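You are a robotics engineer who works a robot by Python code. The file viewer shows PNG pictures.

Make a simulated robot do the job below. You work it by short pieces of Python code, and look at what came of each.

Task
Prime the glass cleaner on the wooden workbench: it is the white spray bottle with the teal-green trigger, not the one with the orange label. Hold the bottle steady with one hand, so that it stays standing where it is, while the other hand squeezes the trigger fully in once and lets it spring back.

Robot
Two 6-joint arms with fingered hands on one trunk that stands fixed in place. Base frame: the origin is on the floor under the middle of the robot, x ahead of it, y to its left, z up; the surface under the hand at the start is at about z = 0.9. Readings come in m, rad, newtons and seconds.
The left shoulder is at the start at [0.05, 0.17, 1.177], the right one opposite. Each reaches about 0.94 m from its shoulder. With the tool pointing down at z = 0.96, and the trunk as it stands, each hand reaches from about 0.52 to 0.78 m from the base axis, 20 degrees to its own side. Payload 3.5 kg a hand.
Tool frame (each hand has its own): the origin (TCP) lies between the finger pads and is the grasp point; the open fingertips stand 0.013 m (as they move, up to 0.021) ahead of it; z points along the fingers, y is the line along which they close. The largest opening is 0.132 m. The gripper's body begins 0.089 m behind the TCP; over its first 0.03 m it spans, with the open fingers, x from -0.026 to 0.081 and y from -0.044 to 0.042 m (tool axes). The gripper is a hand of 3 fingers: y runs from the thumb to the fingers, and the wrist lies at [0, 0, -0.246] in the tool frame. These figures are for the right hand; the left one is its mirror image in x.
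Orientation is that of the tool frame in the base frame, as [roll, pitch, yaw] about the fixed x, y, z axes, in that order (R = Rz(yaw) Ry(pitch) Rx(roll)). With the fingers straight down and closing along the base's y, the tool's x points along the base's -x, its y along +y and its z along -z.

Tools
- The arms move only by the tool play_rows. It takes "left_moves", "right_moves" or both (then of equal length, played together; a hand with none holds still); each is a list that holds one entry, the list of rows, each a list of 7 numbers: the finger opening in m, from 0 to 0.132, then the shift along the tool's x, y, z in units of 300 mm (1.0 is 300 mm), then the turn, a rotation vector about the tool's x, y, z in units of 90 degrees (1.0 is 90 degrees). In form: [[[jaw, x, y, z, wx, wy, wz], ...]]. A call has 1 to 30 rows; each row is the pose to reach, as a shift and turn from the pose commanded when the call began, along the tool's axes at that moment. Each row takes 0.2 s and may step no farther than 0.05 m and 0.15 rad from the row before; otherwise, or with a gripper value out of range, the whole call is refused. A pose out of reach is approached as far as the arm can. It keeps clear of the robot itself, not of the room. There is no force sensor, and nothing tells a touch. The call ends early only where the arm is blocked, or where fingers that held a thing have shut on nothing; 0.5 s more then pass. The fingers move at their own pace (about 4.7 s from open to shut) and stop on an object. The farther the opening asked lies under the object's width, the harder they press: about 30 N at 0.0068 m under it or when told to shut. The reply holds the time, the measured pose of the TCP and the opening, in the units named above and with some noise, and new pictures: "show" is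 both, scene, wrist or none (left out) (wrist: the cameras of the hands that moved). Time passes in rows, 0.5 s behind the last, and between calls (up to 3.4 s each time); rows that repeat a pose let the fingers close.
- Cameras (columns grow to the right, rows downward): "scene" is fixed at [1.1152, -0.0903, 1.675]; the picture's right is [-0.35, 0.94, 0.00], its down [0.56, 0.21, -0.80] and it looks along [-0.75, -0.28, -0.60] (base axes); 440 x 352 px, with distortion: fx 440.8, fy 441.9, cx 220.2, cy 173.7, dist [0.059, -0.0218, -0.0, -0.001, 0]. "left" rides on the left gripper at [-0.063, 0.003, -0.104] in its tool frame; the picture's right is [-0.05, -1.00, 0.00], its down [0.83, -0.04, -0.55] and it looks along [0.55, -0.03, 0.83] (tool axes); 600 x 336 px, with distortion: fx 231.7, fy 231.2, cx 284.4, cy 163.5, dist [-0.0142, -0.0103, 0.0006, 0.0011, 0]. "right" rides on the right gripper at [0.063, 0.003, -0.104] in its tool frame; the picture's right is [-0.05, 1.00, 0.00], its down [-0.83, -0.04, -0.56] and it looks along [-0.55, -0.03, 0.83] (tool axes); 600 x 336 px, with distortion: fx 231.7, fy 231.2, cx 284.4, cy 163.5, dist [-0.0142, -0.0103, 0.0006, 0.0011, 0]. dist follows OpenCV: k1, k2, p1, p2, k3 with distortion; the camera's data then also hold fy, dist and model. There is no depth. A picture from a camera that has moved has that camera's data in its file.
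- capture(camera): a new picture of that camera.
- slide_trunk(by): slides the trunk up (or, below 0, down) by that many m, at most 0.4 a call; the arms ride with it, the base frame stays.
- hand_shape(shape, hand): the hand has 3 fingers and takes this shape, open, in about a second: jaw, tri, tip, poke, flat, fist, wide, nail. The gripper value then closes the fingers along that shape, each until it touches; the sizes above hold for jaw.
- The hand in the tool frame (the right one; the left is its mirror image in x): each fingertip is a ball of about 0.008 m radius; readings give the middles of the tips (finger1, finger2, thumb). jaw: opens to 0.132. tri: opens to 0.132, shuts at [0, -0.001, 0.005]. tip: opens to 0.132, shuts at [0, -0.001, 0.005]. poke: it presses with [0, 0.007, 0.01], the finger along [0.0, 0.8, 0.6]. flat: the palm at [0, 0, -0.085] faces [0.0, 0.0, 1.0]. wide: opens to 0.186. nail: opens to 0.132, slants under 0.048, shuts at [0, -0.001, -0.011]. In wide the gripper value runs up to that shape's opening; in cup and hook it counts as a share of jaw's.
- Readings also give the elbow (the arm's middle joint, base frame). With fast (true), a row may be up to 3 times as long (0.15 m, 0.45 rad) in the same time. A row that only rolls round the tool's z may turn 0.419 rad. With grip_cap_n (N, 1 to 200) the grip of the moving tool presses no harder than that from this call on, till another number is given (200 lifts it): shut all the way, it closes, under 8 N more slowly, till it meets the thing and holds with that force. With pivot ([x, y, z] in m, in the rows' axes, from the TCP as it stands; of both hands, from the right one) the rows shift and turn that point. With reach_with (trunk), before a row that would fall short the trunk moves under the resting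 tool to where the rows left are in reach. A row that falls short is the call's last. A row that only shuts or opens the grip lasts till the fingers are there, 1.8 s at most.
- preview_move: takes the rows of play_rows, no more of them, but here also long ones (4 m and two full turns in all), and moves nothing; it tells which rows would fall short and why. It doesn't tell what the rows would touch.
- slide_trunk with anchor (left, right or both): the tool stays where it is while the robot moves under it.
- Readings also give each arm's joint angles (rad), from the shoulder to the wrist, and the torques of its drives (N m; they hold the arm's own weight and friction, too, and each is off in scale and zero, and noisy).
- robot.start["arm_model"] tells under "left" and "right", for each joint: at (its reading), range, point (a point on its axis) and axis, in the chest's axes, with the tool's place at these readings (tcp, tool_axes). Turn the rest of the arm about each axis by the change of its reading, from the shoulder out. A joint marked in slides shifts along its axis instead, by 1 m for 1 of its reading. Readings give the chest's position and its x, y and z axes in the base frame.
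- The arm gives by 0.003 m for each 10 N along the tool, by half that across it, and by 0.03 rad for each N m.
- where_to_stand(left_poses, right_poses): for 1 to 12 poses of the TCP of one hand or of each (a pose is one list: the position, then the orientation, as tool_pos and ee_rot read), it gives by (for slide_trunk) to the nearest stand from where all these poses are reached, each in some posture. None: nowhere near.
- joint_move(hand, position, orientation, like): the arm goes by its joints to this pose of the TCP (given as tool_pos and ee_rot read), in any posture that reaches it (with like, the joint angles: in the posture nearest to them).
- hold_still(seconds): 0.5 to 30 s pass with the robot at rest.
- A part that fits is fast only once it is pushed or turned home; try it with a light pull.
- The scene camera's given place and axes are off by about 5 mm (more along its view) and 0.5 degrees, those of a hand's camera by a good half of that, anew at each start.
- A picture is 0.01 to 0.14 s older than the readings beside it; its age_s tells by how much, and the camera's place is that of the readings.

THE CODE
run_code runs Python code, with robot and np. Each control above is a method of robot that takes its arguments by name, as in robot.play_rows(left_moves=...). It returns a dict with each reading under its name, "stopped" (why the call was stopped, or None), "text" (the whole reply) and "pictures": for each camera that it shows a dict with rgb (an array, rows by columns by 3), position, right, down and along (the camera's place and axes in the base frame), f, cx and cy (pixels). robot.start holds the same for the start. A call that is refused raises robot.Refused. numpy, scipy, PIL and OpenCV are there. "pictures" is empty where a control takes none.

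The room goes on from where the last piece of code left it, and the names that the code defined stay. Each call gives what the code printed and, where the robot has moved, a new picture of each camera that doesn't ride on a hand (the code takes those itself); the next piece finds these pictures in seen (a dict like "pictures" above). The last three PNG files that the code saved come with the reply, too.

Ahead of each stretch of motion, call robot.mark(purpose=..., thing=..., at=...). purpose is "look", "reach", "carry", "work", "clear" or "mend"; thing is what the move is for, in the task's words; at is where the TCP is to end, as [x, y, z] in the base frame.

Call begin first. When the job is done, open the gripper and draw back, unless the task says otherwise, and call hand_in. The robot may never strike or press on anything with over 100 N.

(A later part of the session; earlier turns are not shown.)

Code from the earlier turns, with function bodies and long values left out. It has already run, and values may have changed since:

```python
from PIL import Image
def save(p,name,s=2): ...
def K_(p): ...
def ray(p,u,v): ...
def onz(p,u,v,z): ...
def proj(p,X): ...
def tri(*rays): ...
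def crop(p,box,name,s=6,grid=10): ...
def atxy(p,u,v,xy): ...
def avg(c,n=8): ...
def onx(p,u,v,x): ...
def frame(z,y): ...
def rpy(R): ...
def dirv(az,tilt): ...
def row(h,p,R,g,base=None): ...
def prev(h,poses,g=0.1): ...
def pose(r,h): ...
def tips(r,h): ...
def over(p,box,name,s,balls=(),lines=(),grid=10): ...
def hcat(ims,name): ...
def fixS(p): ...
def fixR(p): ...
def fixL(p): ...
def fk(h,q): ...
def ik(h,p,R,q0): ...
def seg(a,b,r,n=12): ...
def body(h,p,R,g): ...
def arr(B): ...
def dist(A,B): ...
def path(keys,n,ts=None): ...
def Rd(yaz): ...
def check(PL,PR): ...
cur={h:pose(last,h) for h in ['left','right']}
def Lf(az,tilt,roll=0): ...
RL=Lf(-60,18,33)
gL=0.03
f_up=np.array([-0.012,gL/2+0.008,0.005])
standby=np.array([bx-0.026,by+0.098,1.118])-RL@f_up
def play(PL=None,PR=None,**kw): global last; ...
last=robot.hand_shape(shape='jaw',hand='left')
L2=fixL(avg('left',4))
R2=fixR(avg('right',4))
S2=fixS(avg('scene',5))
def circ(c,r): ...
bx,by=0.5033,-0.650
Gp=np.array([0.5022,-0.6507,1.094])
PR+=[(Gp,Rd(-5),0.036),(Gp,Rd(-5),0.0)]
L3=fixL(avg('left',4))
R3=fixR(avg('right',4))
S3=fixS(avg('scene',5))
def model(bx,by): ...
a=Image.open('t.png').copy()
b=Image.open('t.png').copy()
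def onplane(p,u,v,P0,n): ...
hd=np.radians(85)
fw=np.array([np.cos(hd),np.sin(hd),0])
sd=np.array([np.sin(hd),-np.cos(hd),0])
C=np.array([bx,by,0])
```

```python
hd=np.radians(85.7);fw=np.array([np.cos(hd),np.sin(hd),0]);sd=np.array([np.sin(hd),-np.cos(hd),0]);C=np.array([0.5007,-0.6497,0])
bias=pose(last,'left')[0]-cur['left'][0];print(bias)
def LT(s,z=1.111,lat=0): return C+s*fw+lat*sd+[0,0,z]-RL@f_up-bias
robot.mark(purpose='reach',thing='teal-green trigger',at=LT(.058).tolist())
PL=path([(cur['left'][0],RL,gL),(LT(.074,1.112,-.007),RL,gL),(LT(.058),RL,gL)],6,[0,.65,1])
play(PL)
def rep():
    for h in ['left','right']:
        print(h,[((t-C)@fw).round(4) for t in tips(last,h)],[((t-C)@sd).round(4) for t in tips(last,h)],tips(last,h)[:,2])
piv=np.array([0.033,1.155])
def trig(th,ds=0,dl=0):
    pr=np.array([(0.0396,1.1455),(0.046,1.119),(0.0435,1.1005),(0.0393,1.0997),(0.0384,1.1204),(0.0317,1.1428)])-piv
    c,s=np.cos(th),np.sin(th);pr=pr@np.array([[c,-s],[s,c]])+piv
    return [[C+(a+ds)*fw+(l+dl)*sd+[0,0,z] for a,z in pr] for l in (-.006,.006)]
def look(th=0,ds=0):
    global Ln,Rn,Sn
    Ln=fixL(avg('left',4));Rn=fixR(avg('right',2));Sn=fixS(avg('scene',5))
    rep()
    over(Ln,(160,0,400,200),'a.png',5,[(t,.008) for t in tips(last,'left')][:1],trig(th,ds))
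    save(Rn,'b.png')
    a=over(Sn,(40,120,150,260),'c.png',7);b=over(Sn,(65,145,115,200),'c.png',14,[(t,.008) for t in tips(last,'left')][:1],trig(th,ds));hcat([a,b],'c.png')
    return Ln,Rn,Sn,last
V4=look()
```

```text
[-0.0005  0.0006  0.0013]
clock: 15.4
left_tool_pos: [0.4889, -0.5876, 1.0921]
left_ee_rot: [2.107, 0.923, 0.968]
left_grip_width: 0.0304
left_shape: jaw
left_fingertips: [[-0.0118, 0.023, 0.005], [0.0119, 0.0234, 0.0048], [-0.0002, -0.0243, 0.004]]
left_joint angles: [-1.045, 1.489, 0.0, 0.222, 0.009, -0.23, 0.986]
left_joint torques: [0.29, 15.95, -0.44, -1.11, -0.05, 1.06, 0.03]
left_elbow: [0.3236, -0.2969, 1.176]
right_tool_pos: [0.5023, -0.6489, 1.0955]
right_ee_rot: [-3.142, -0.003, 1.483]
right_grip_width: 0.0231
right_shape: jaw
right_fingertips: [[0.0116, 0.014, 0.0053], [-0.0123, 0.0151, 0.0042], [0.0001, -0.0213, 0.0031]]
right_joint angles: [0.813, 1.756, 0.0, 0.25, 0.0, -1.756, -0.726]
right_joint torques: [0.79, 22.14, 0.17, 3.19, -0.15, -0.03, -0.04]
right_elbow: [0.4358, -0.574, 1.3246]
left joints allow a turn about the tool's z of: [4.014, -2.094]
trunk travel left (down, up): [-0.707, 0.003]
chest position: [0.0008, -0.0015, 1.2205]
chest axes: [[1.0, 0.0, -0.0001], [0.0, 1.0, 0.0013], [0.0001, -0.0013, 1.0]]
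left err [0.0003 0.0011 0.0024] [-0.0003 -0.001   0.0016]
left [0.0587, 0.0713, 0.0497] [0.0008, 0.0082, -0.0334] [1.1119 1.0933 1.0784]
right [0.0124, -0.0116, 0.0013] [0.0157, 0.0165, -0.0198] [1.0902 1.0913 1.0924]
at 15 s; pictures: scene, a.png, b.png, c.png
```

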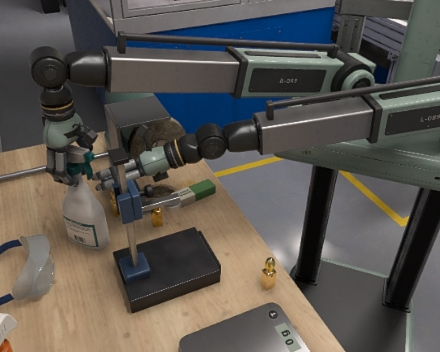

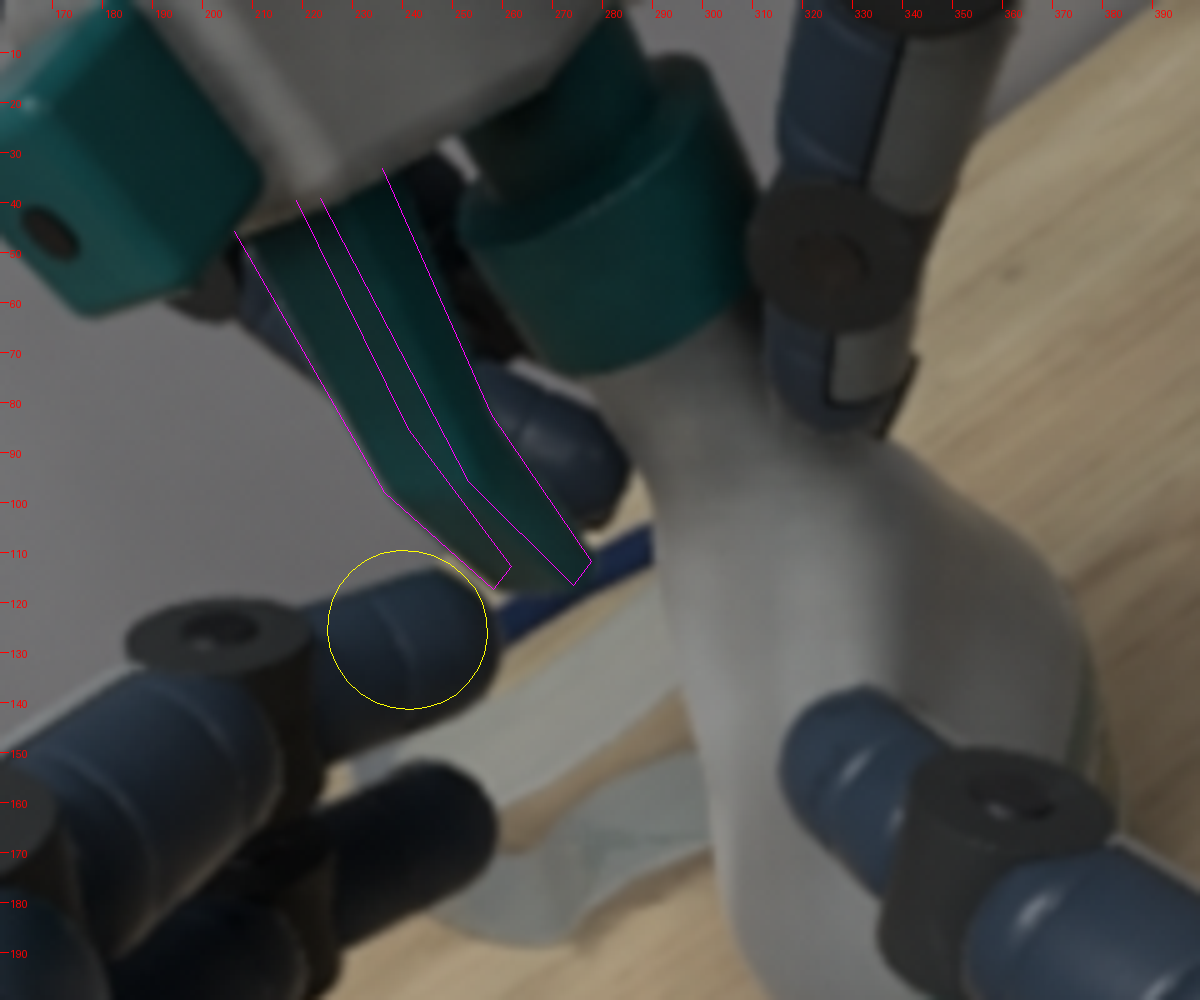

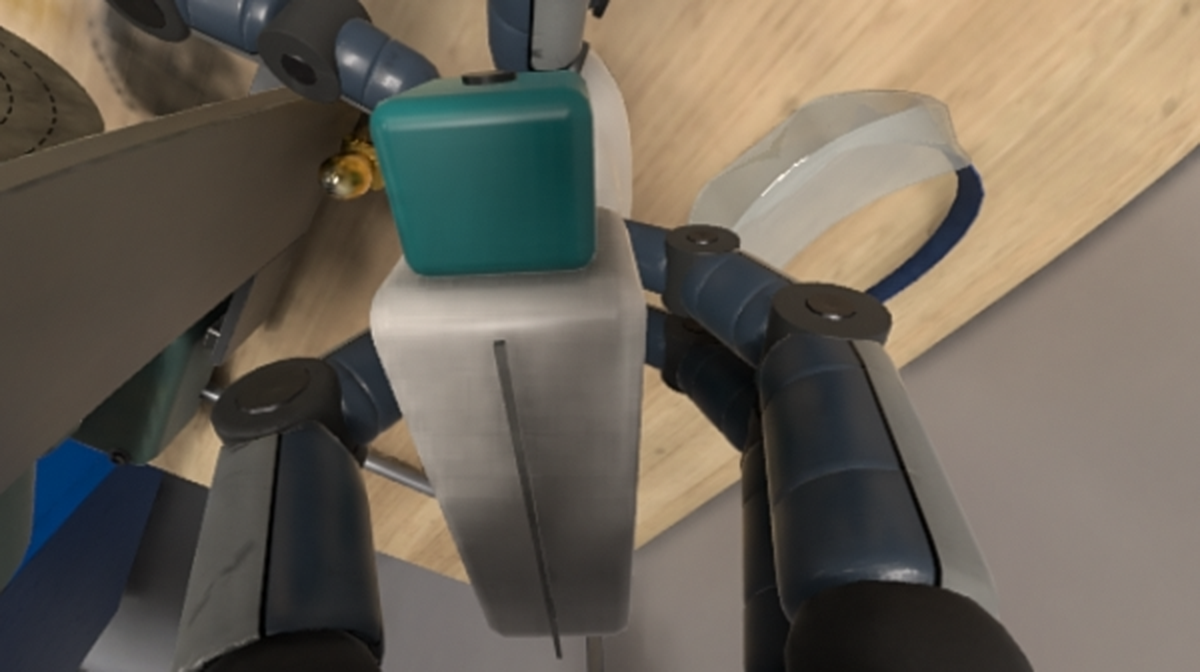

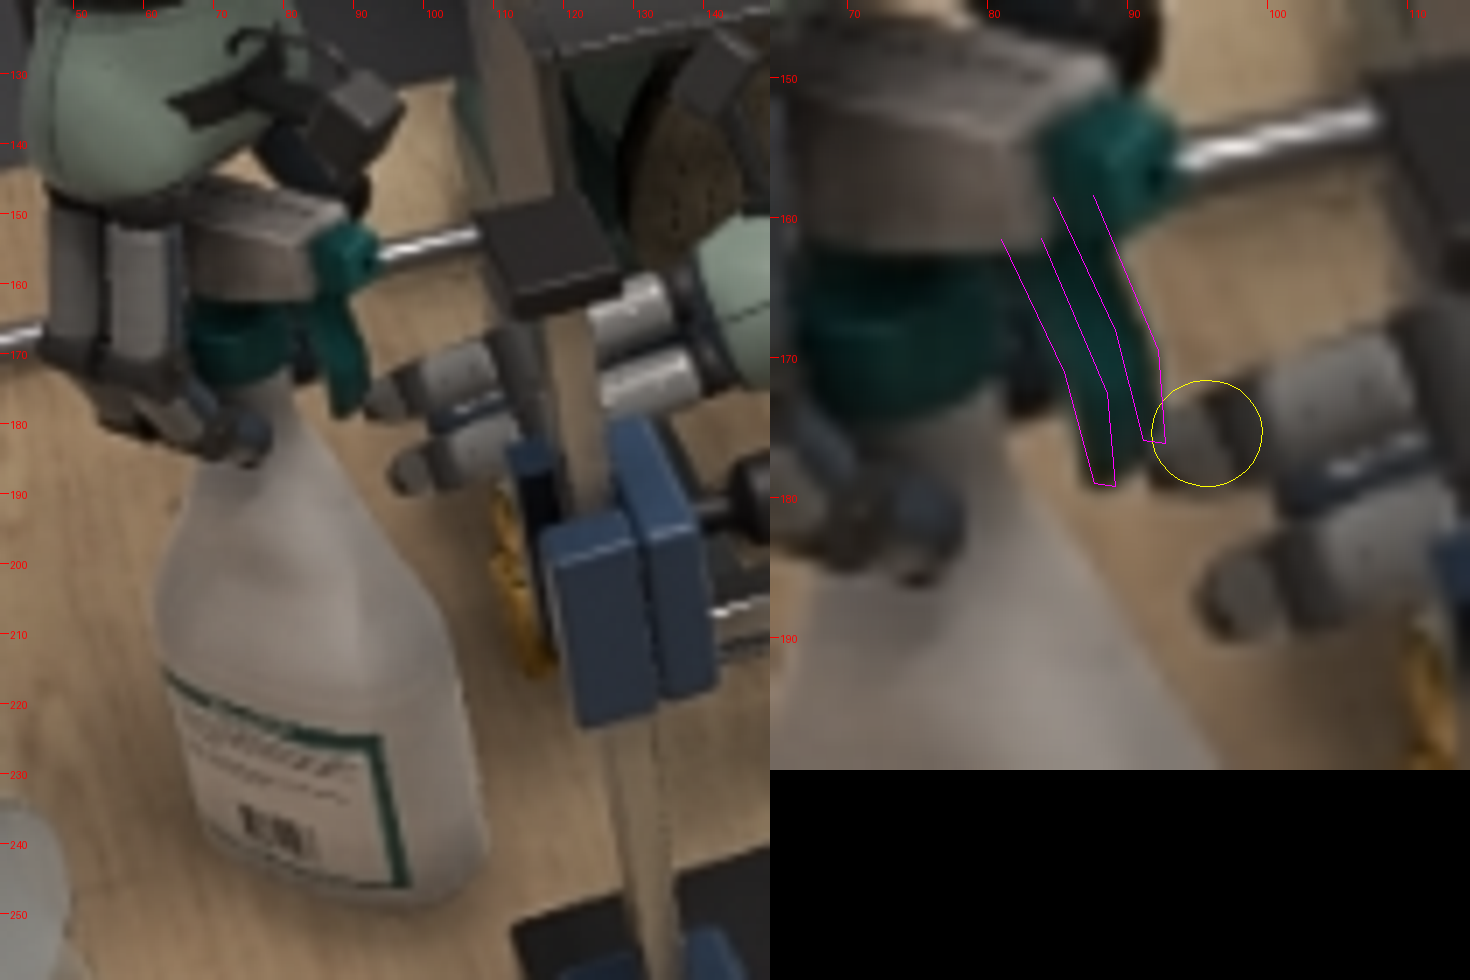

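```python
robot.mark(purpose='work',thing='teal-green trigger (squeeze fully in)',at=LT(.031,1.111,-.001).tolist())
PL=[(LT(s,1.111,-.001),RL,gL) for s in [.055,.051,.047,.043,.039,.036,.034]]
play(PL)
V5=look(0.35)
```

```text
clock: 17.4
left_tool_pos: [0.4882, -0.6086, 1.0924]
left_ee_rot: [2.106, 0.926, 0.974]
left_grip_width: 0.0305
left_shape: jaw
left_fingertips: [[-0.0118, 0.023, 0.005], [0.0119, 0.0234, 0.0048], [-0.0002, -0.0243, 0.004]]
left_joint angles: [-1.065, 1.489, 0.0, 0.239, -0.098, -0.23, 1.101]
left_joint torques: [-3.69, 18.56, -0.08, 7.55, -0.06, 2.08, -0.05]
left_elbow: [0.3222, -0.3159, 1.1748]
right_tool_pos: [0.5014, -0.6523, 1.0961]
right_ee_rot: [3.138, 0.004, 1.481]
right_grip_width: 0.0231
right_shape: jaw
right_fingertips: [[0.0116, 0.014, 0.0053], [-0.0123, 0.0151, 0.0042], [0.0002, -0.0211, 0.0036]]
right_joint angles: [0.817, 1.756, 0.0, 0.25, -0.002, -1.751, -0.726]
right_joint torques: [-2.83, 19.87, 0.29, -2.56, 1.13, -2.28, -0.04]
right_elbow: [0.4358, -0.5777, 1.327]
left joints allow a turn about the tool's z of: [4.014, -1.92]
trunk travel left (down, up): [-0.707, 0.003]
chest position: [0.0008, -0.0015, 1.2205]
chest axes: [[1.0, 0.0, -0.0001], [0.0, 1.0, 0.0014], [0.0001, -0.0014, 1.0]]
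left err [0.0024 0.0039 0.0027] [-0.0031  0.0002  0.0084]
left [0.0378, 0.0505, 0.0285] [0.0017, 0.009, -0.0325] [1.1122 1.0935 1.0788]
right [0.0088, -0.0151, -0.002] [0.0151, 0.0158, -0.0202] [1.0908 1.092  1.0924]
at 18 s; pictures: scene, a.png, b.png, c.png
```

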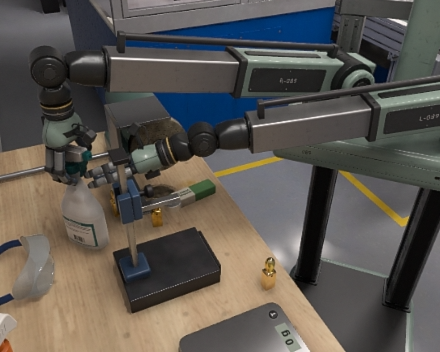

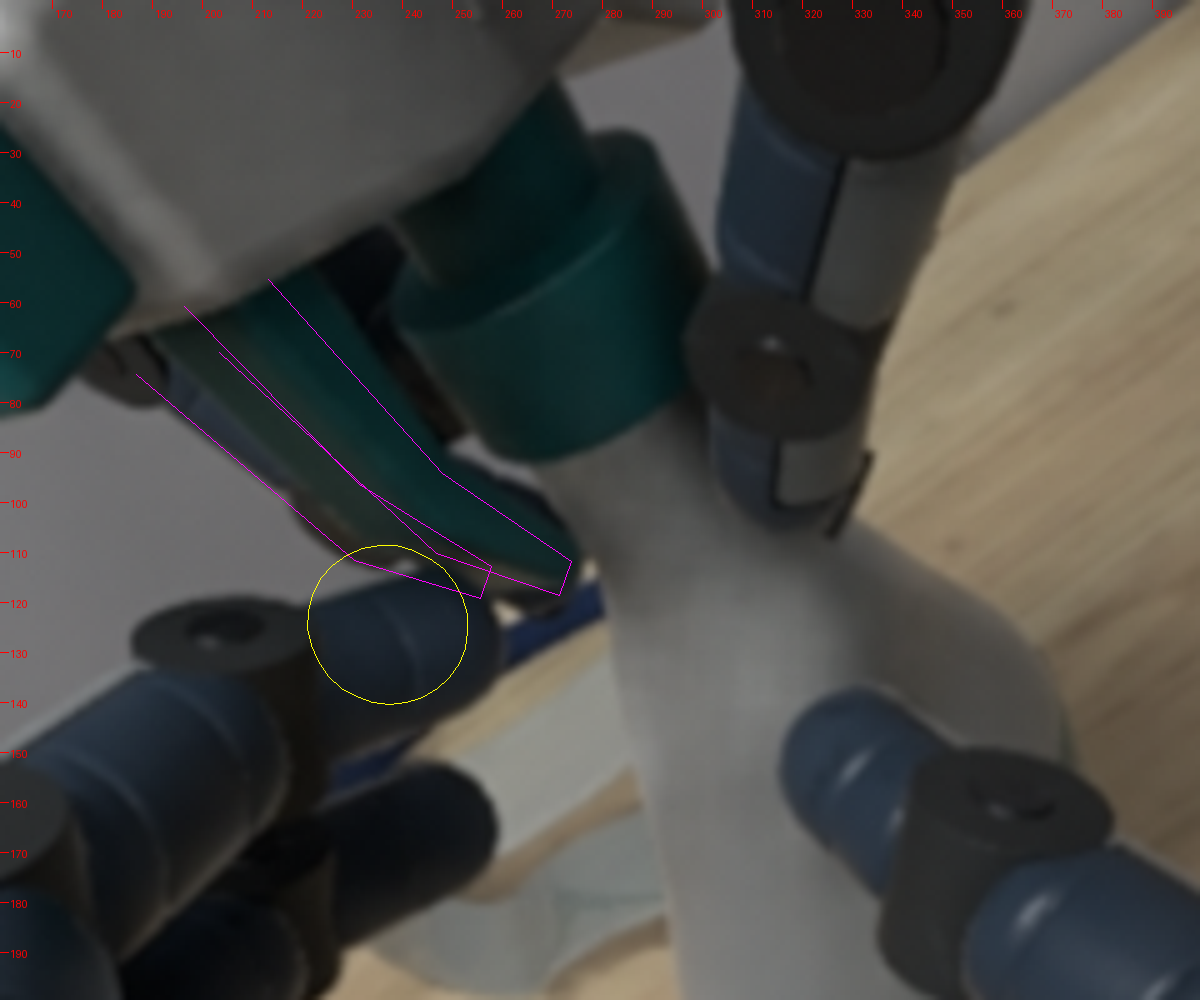

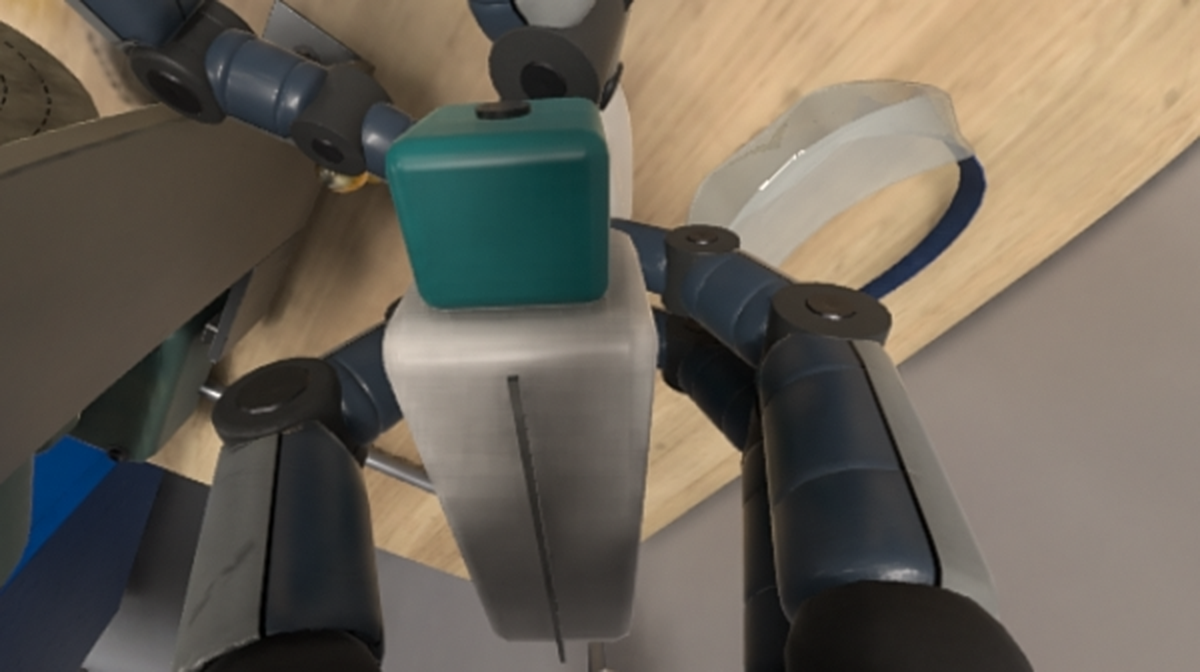

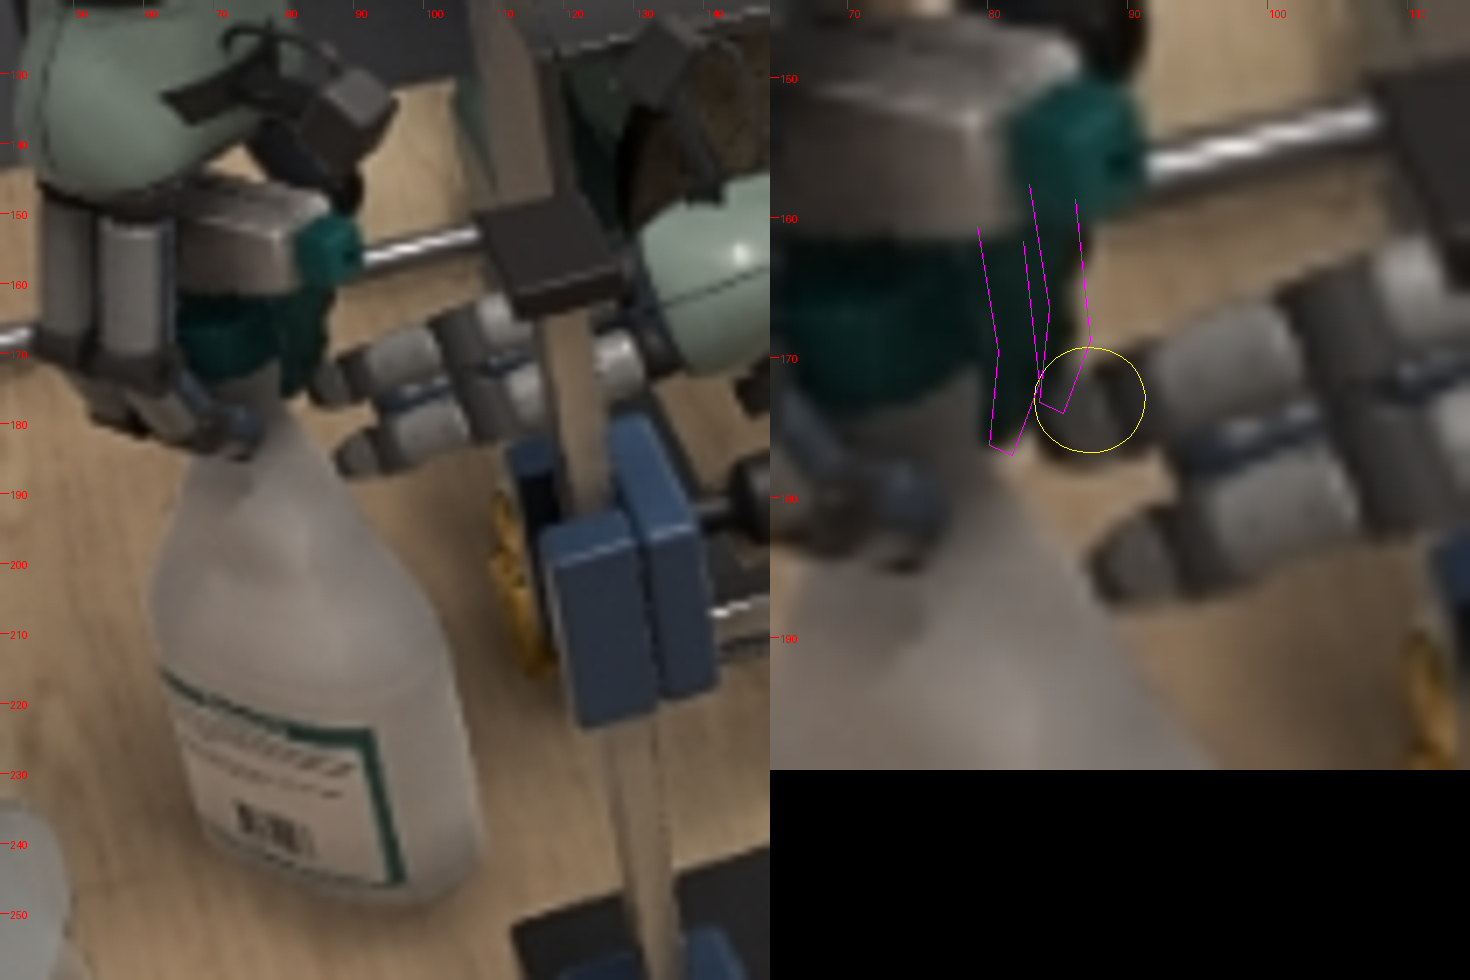

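```python
PL=[(LT(s,1.111,-.0015),RL,gL) for s in [.033,.032,.031]]
PR=[(Gp+fw*d,Rd(-5),0.0) for d in [.001,.002,.0025]]
play(PL,PR)
V6=look(0.35,-.003)
hcat([over(V[0],(170,20,330,150),'t.png',5) for V in (V5,V6)],'b.png')
import os;os.remove('t.png')
```

```text
clock: 18.3
left_tool_pos: [0.487, -0.61, 1.0903]
left_ee_rot: [2.108, 0.929, 0.979]
left_grip_width: 0.0307
left_shape: jaw
left_fingertips: [[-0.0118, 0.023, 0.005], [0.0119, 0.0234, 0.0048], [-0.0002, -0.0243, 0.004]]
left_joint angles: [-1.066, 1.489, 0.0, 0.239, -0.11, -0.23, 1.115]
left_joint torques: [-4.88, 19.05, -0.42, 9.63, 0.03, 2.59, -0.19]
left_elbow: [0.3181, -0.3177, 1.1745]
right_tool_pos: [0.5021, -0.6522, 1.096]
right_ee_rot: [3.139, 0.006, 1.48]
right_grip_width: 0.0231
right_shape: jaw
right_fingertips: [[0.0117, 0.014, 0.0034], [-0.0123, 0.0151, 0.0042], [0.0002, -0.0211, 0.0036]]
right_joint angles: [0.815, 1.758, 0.0, 0.25, -0.002, -1.751, -0.724]
right_joint torques: [-4.78, 19.87, 0.23, -4.92, 1.61, -3.02, -0.03]
right_elbow: [0.435, -0.5765, 1.3246]
left joints allow a turn about the tool's z of: [4.014, -1.92]
right joints allow a turn about the tool's z of: [3.665, -2.269]
trunk travel left (down, up): [-0.707, 0.003]
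chest position: [-0.0005, -0.0022, 1.221]
chest axes: [[1.0, 0.0, -0.0001], [0.0, 1.0, 0.0015], [0.0001, -0.0015, 1.0]]
left err [0.0019 0.0055 0.0006] [-0.0049  0.0028  0.0118]
right err [-0.0003 -0.004   0.002 ] [-0.0062 -0.002  -0.0035]
left [0.0365, 0.0491, 0.0269] [0.0006, 0.0079, -0.0336] [1.11   1.0913 1.0767]
right [0.0091, -0.0149, -0.0019] [0.0158, 0.0165, -0.0195] [1.0926 1.0919 1.0923]
at 18 s; pictures: scene, a.png, c.png, b.png
```

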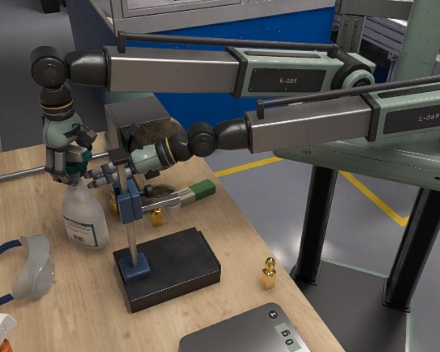

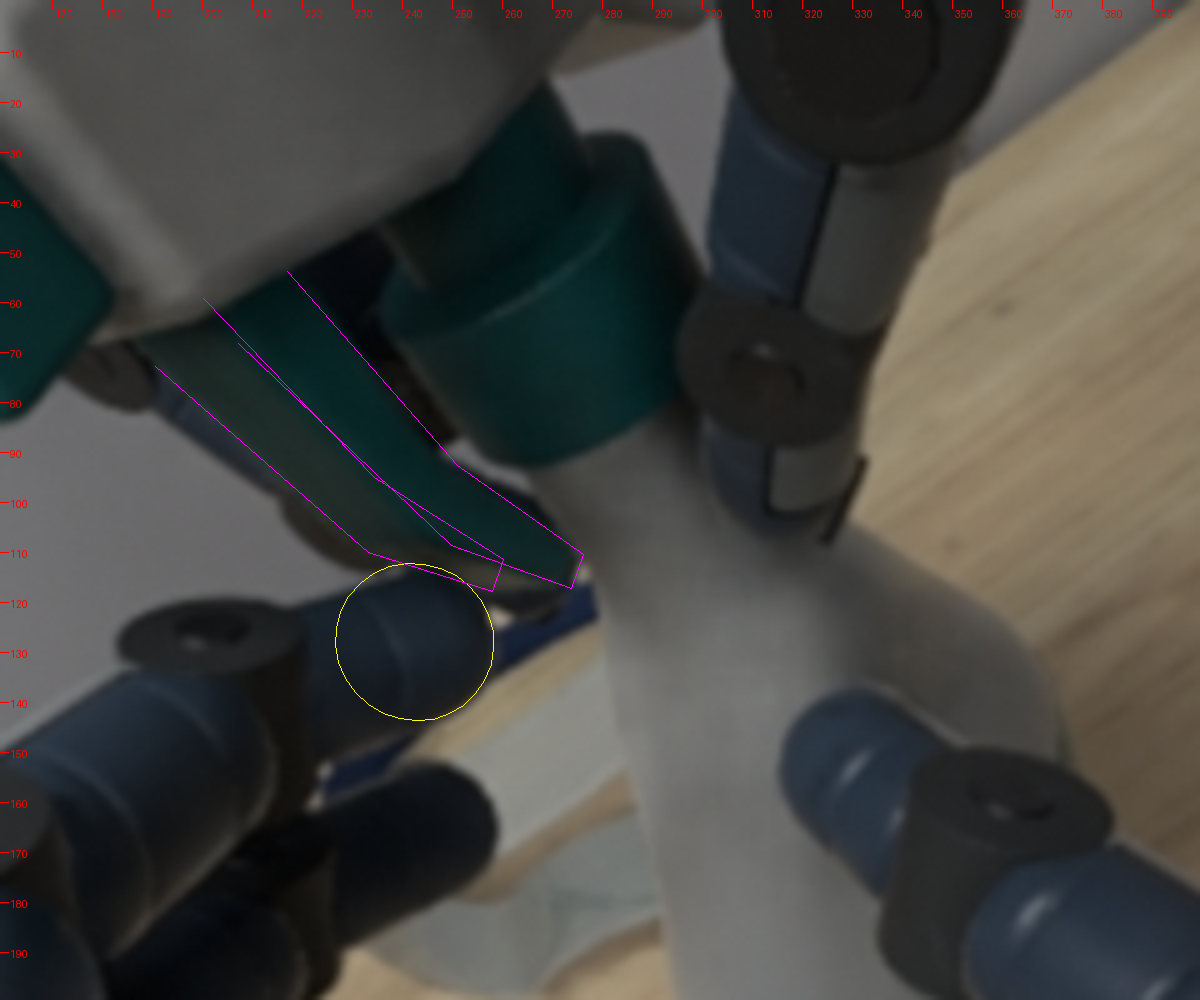

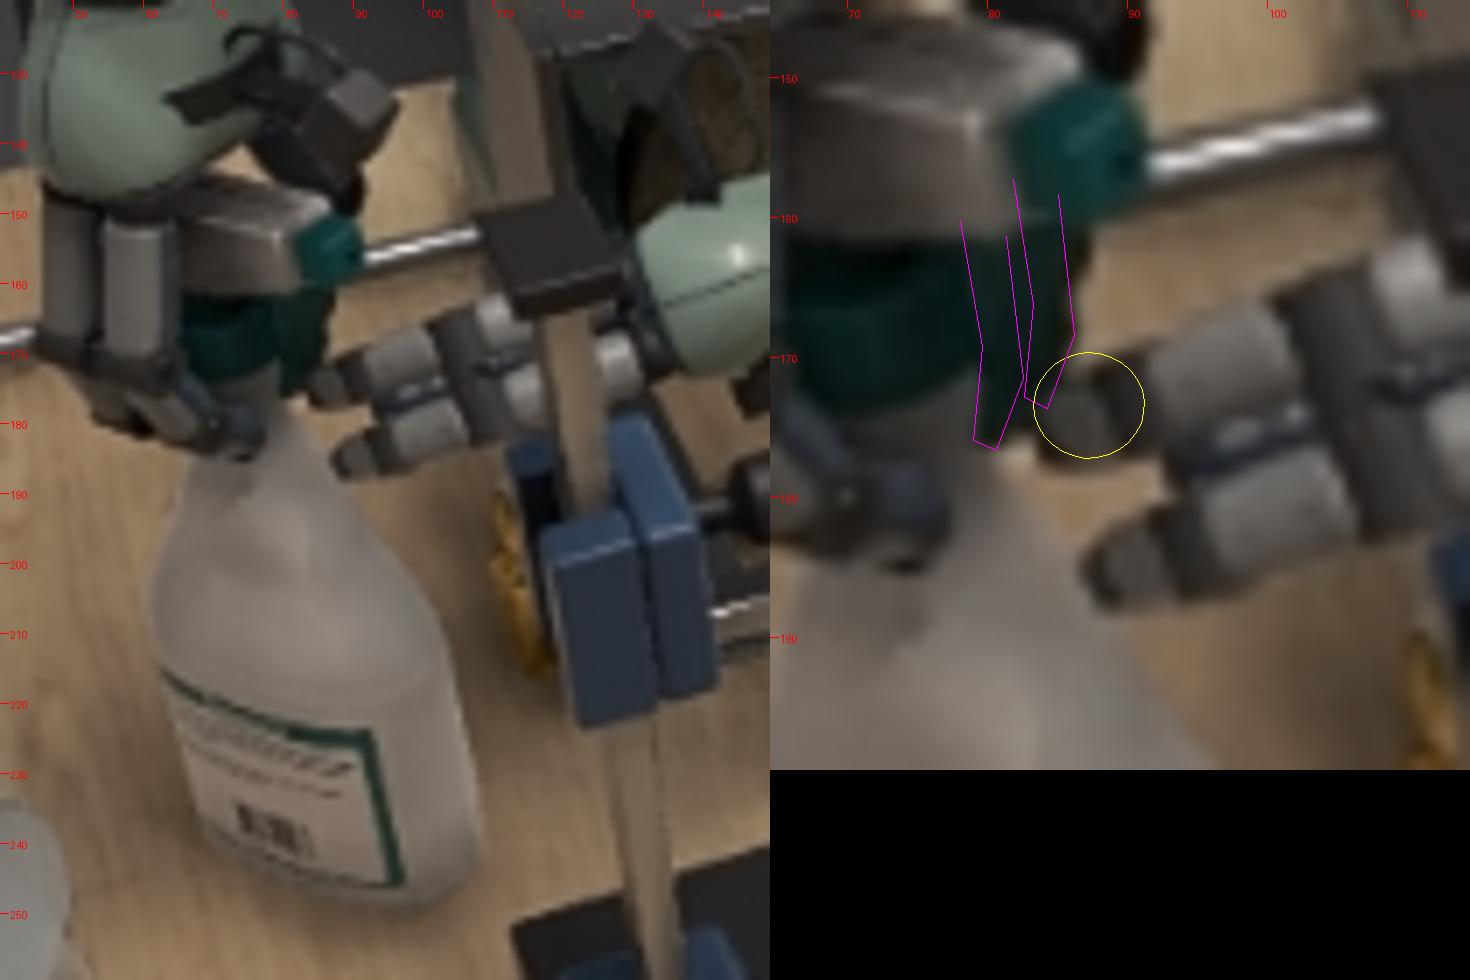

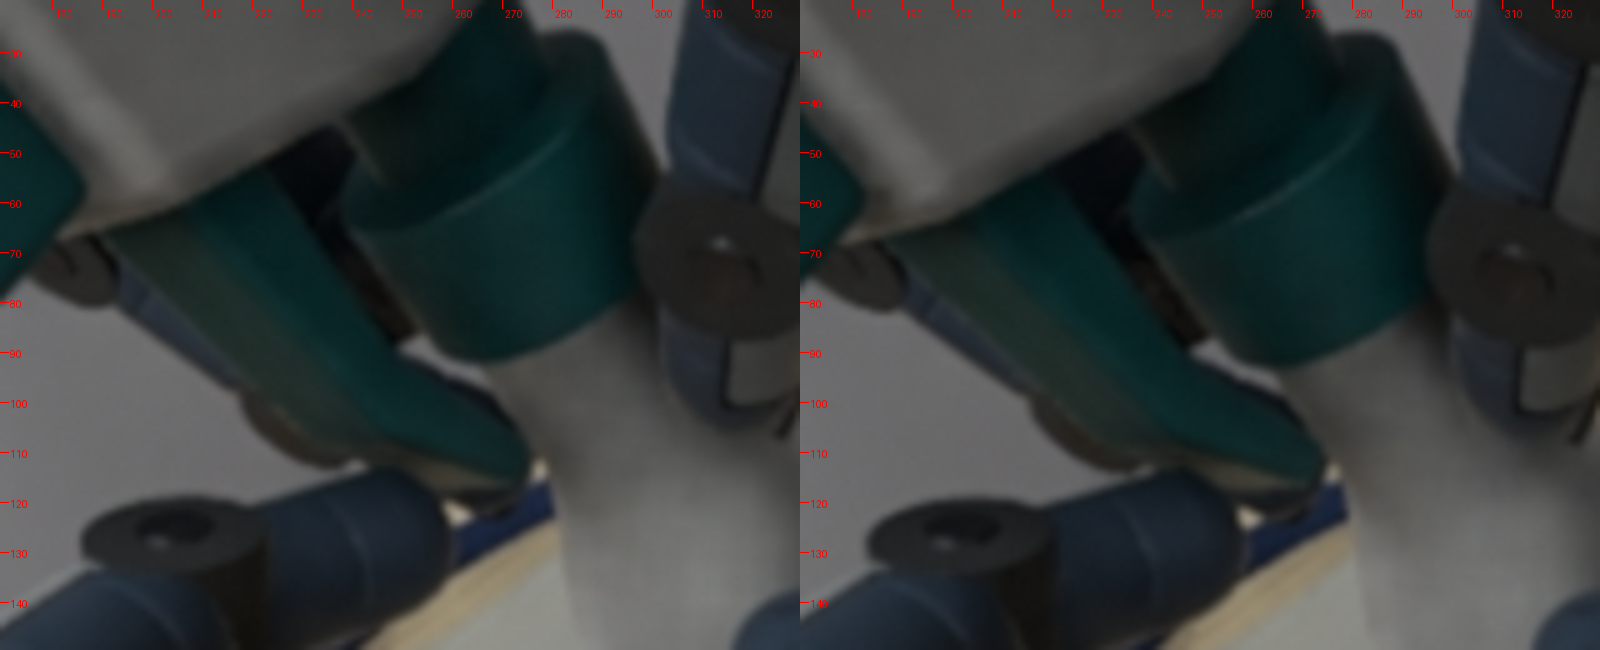

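```python
robot.mark(purpose='work',thing='teal-green trigger (squeeze fully in)',at=LT(.027,1.1115,-.002).tolist())
PL=[(LT(s,1.1115,-.002),RL,gL) for s in [.0295,.028,.027]]
PR=[(Gp+fw*d,Rd(-5),0.0) for d in [.004,.0055,.0065]]
play(PL,PR)
V7=look(0.35,-.003)
def bright(p): q=dict(p);q['rgb']=255*(np.asarray(p['rgb'])/255)**0.6;return q
hcat([over(bright(V[0]),(180,40,300,140),'b.png',5) for V in (V5,V6,V7)],'b.png')
```

```text
clock: 19.3
left_tool_pos: [0.4873, -0.6108, 1.0903]
left_ee_rot: [2.108, 0.931, 0.983]
left_grip_width: 0.0317
left_shape: jaw
left_fingertips: [[-0.0126, 0.0245, 0.0045], [0.0119, 0.0234, 0.0048], [-0.0002, -0.0243, 0.004]]
left_joint angles: [-1.068, 1.489, 0.0, 0.241, -0.145, -0.23, 1.154]
left_joint torques: [-8.11, 21.21, 0.11, 15.91, 0.1, 3.47, -0.36]
left_elbow: [0.3207, -0.3222, 1.176]
right_tool_pos: [0.5019, -0.6508, 1.0979]
right_ee_rot: [3.138, 0.009, 1.478]
right_grip_width: 0.0233
right_shape: jaw
right_fingertips: [[0.0117, 0.0139, 0.0038], [-0.0126, 0.0151, 0.005], [0.0002, -0.0211, 0.0036]]
right_joint angles: [0.815, 1.758, 0.0, 0.246, -0.005, -1.749, -0.719]
right_joint torques: [-8.09, 18.18, 0.1, -9.18, 2.96, -4.87, -0.09]
right_elbow: [0.4321, -0.5766, 1.328]
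left joints allow a turn about the tool's z of: [4.189, -1.92]
right joints allow a turn about the tool's z of: [3.665, -2.269]
trunk travel left (down, up): [-0.707, 0.003]
chest position: [-0.0006, -0.0022, 1.221]
chest axes: [[1.0, 0.0, -0.0001], [0.0, 1.0, 0.0015], [0.0001, -0.0015, 1.0]]
left err [0.003  0.0087 0.0001] [-0.0066  0.0039  0.0158]
right err [-0.0008 -0.0066  0.0039] [-0.0093 -0.0028 -0.0055]
left [0.0363, 0.0484, 0.0261] [0.0017, 0.0082, -0.0332] [1.1116 1.0913 1.0768]
right [0.0104, -0.0139, -0.0005] [0.0154, 0.0162, -0.0198] [1.094  1.0931 1.0942]
at 19 s; pictures: scene, a.png, c.png, b.png
```

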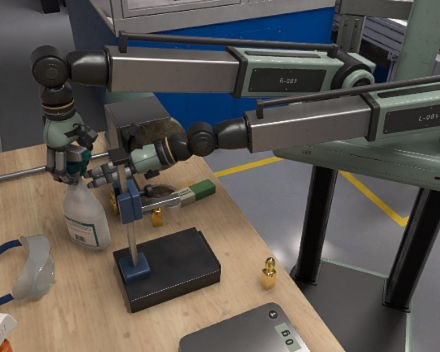

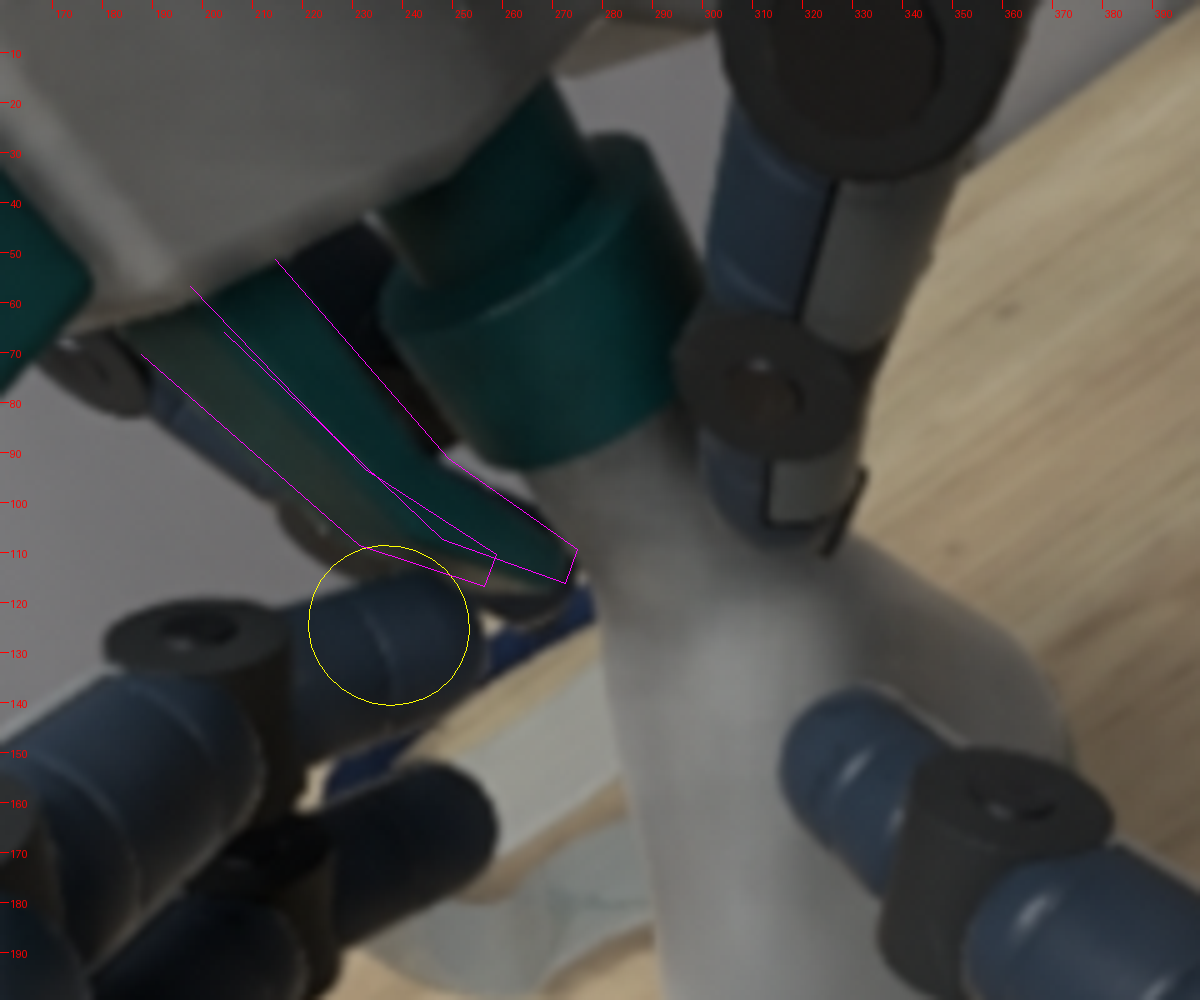

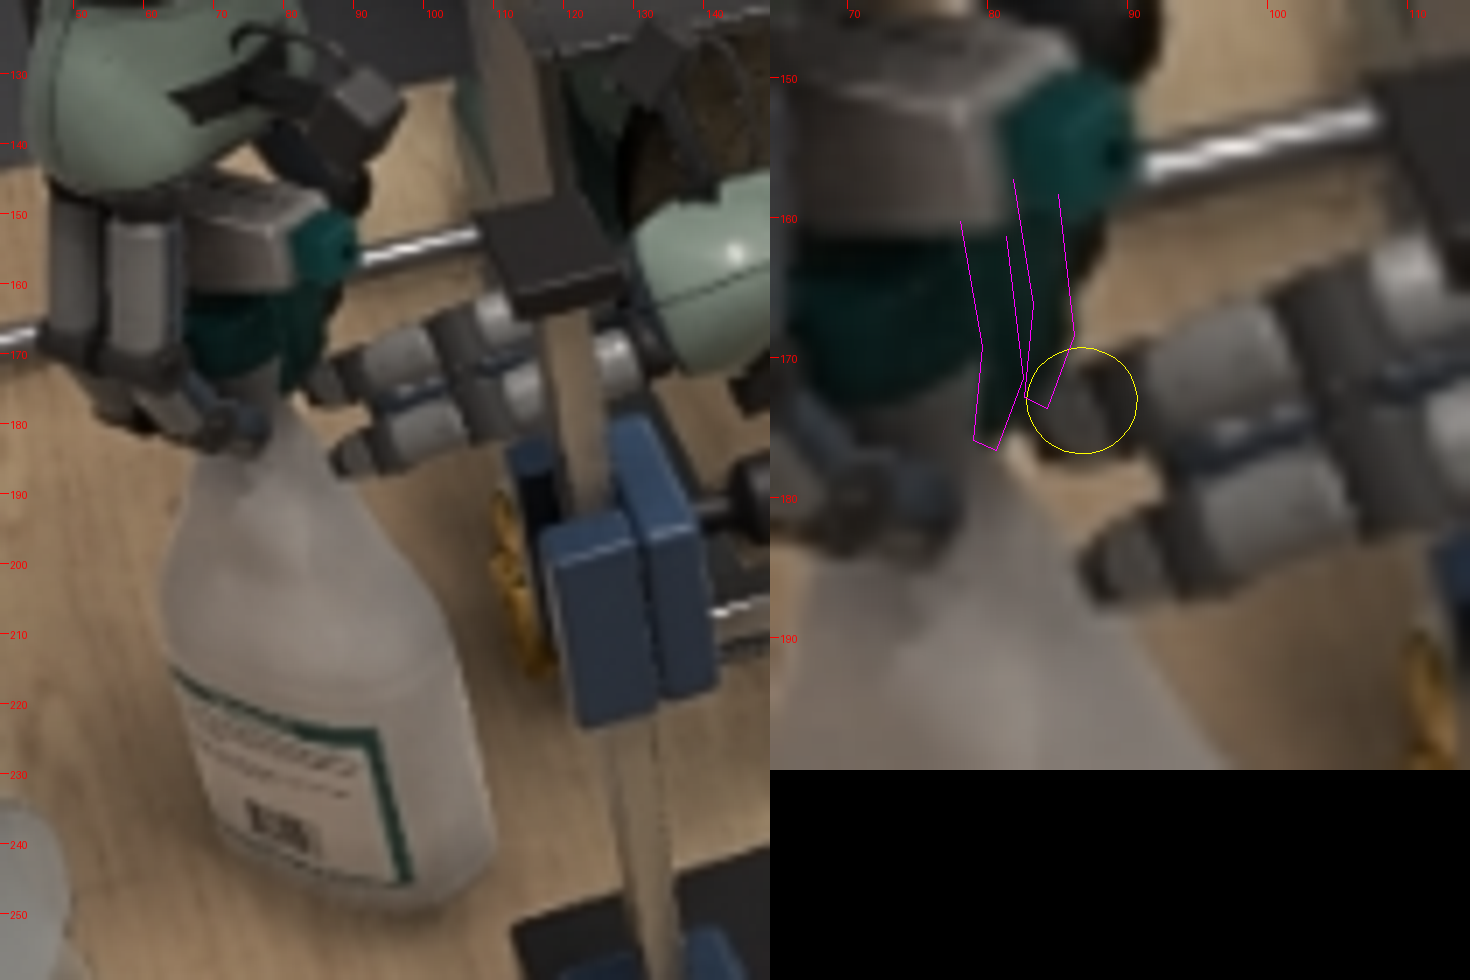

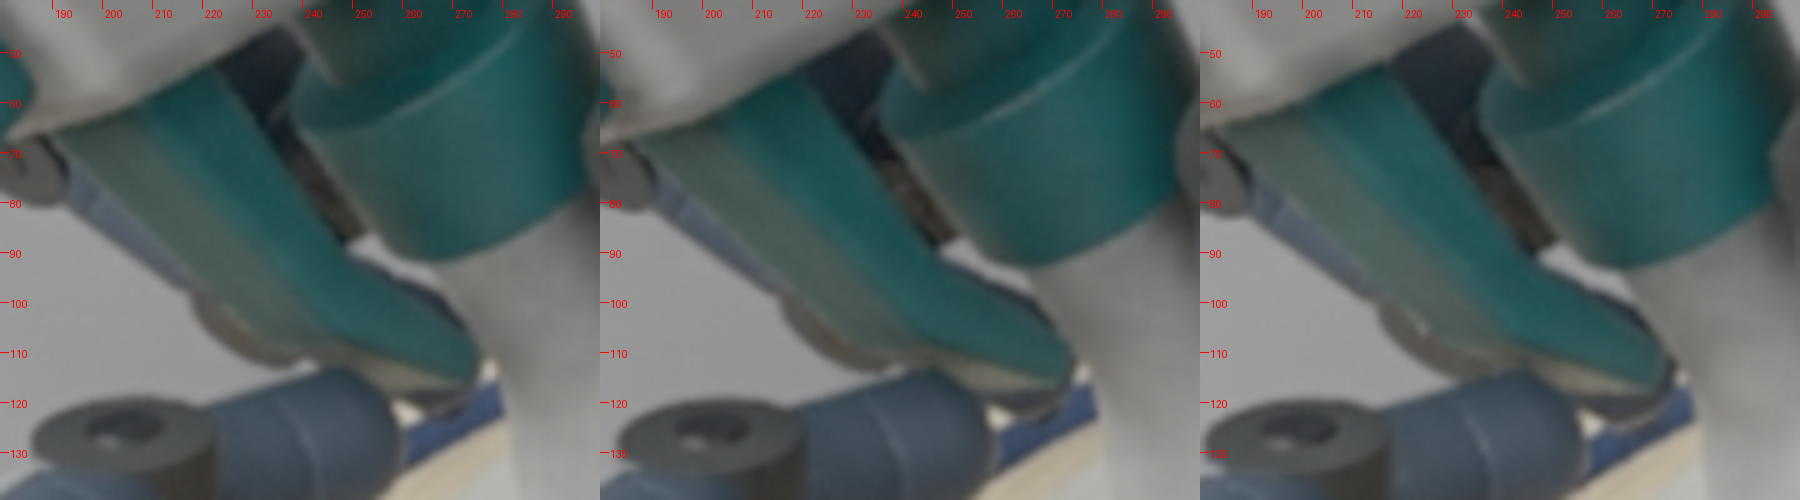

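```python
robot.mark(purpose='clear',thing='teal-green trigger (let it spring back)',at=standby.tolist())
PL=[(LT(s,1.111,l),RL,gL) for s,l in [(.030,-.002),(.034,-.001),(.040,-.001),(.047,-.001),(.055,-.001),(.064,-.002),(.075,-.007)]]
PL+=[(PL[-1][0]+(standby-PL[-1][0])*t,RL,gL) for t in (.45,.8,1)]
PR=[(Gp+fw*d,Rd(-5),0.0) for d in [.003]+[0]*9]
play(PL,PR)
V8=look(0)
hcat([over(p,(170,0,380,200),'b.png',4) for p in (L3,V8[0])],'b.png')
```

```text
clock: 21.8
left_tool_pos: [0.4601, -0.5462, 1.1002]
left_ee_rot: [2.108, 0.923, 0.968]
left_grip_width: 0.0296
left_shape: jaw
left_fingertips: [[-0.0117, 0.0216, 0.0055], [0.0119, 0.0234, 0.0048], [-0.0002, -0.0243, 0.004]]
left_joint angles: [-1.051, 1.494, 0.0, 0.173, -0.014, -0.236, 1.011]
left_joint torques: [0.31, 15.11, -0.28, -1.05, -0.05, 0.97, -0.02]
left_elbow: [0.296, -0.2542, 1.1822]
right_tool_pos: [0.5011, -0.6479, 1.0968]
right_ee_rot: [3.138, 0.002, 1.485]
right_grip_width: 0.0233
right_shape: jaw
right_fingertips: [[0.0117, 0.0139, 0.0038], [-0.0113, 0.0147, 0.0047], [0.0002, -0.0211, 0.0036]]
right_joint angles: [0.813, 1.756, 0.0, 0.248, 0.0, -1.752, -0.728]
right_joint torques: [1.2, 19.27, 0.1, 4.14, -0.29, 0.58, -0.05]
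right_elbow: [0.4329, -0.5764, 1.3253]
left joints allow a turn about the tool's z of: [4.014, -1.92]
right joints allow a turn about the tool's z of: [3.665, -2.269]
trunk travel left (down, up): [-0.707, 0.003]
chest position: [-0.0001, -0.0007, 1.2206]
chest axes: [[1.0, 0.0, 0.0002], [0.0, 1.0, 0.0008], [-0.0002, -0.0008, 1.0]]
left err [-0.001   0.002   0.0021] [ 0.     -0.0005  0.0008]
right err [-0.0011  0.0028  0.0028] [-0.0023 -0.0034  0.0015]
left [0.097, 0.1104, 0.0888] [-0.0318, -0.0236, -0.0653] [1.119  1.1014 1.0865]
right [0.0134, -0.0096, 0.0022] [0.0143, 0.0149, -0.0208] [1.093  1.0922 1.0931]
at 22 s; pictures: scene, a.png, c.png, b.png
```

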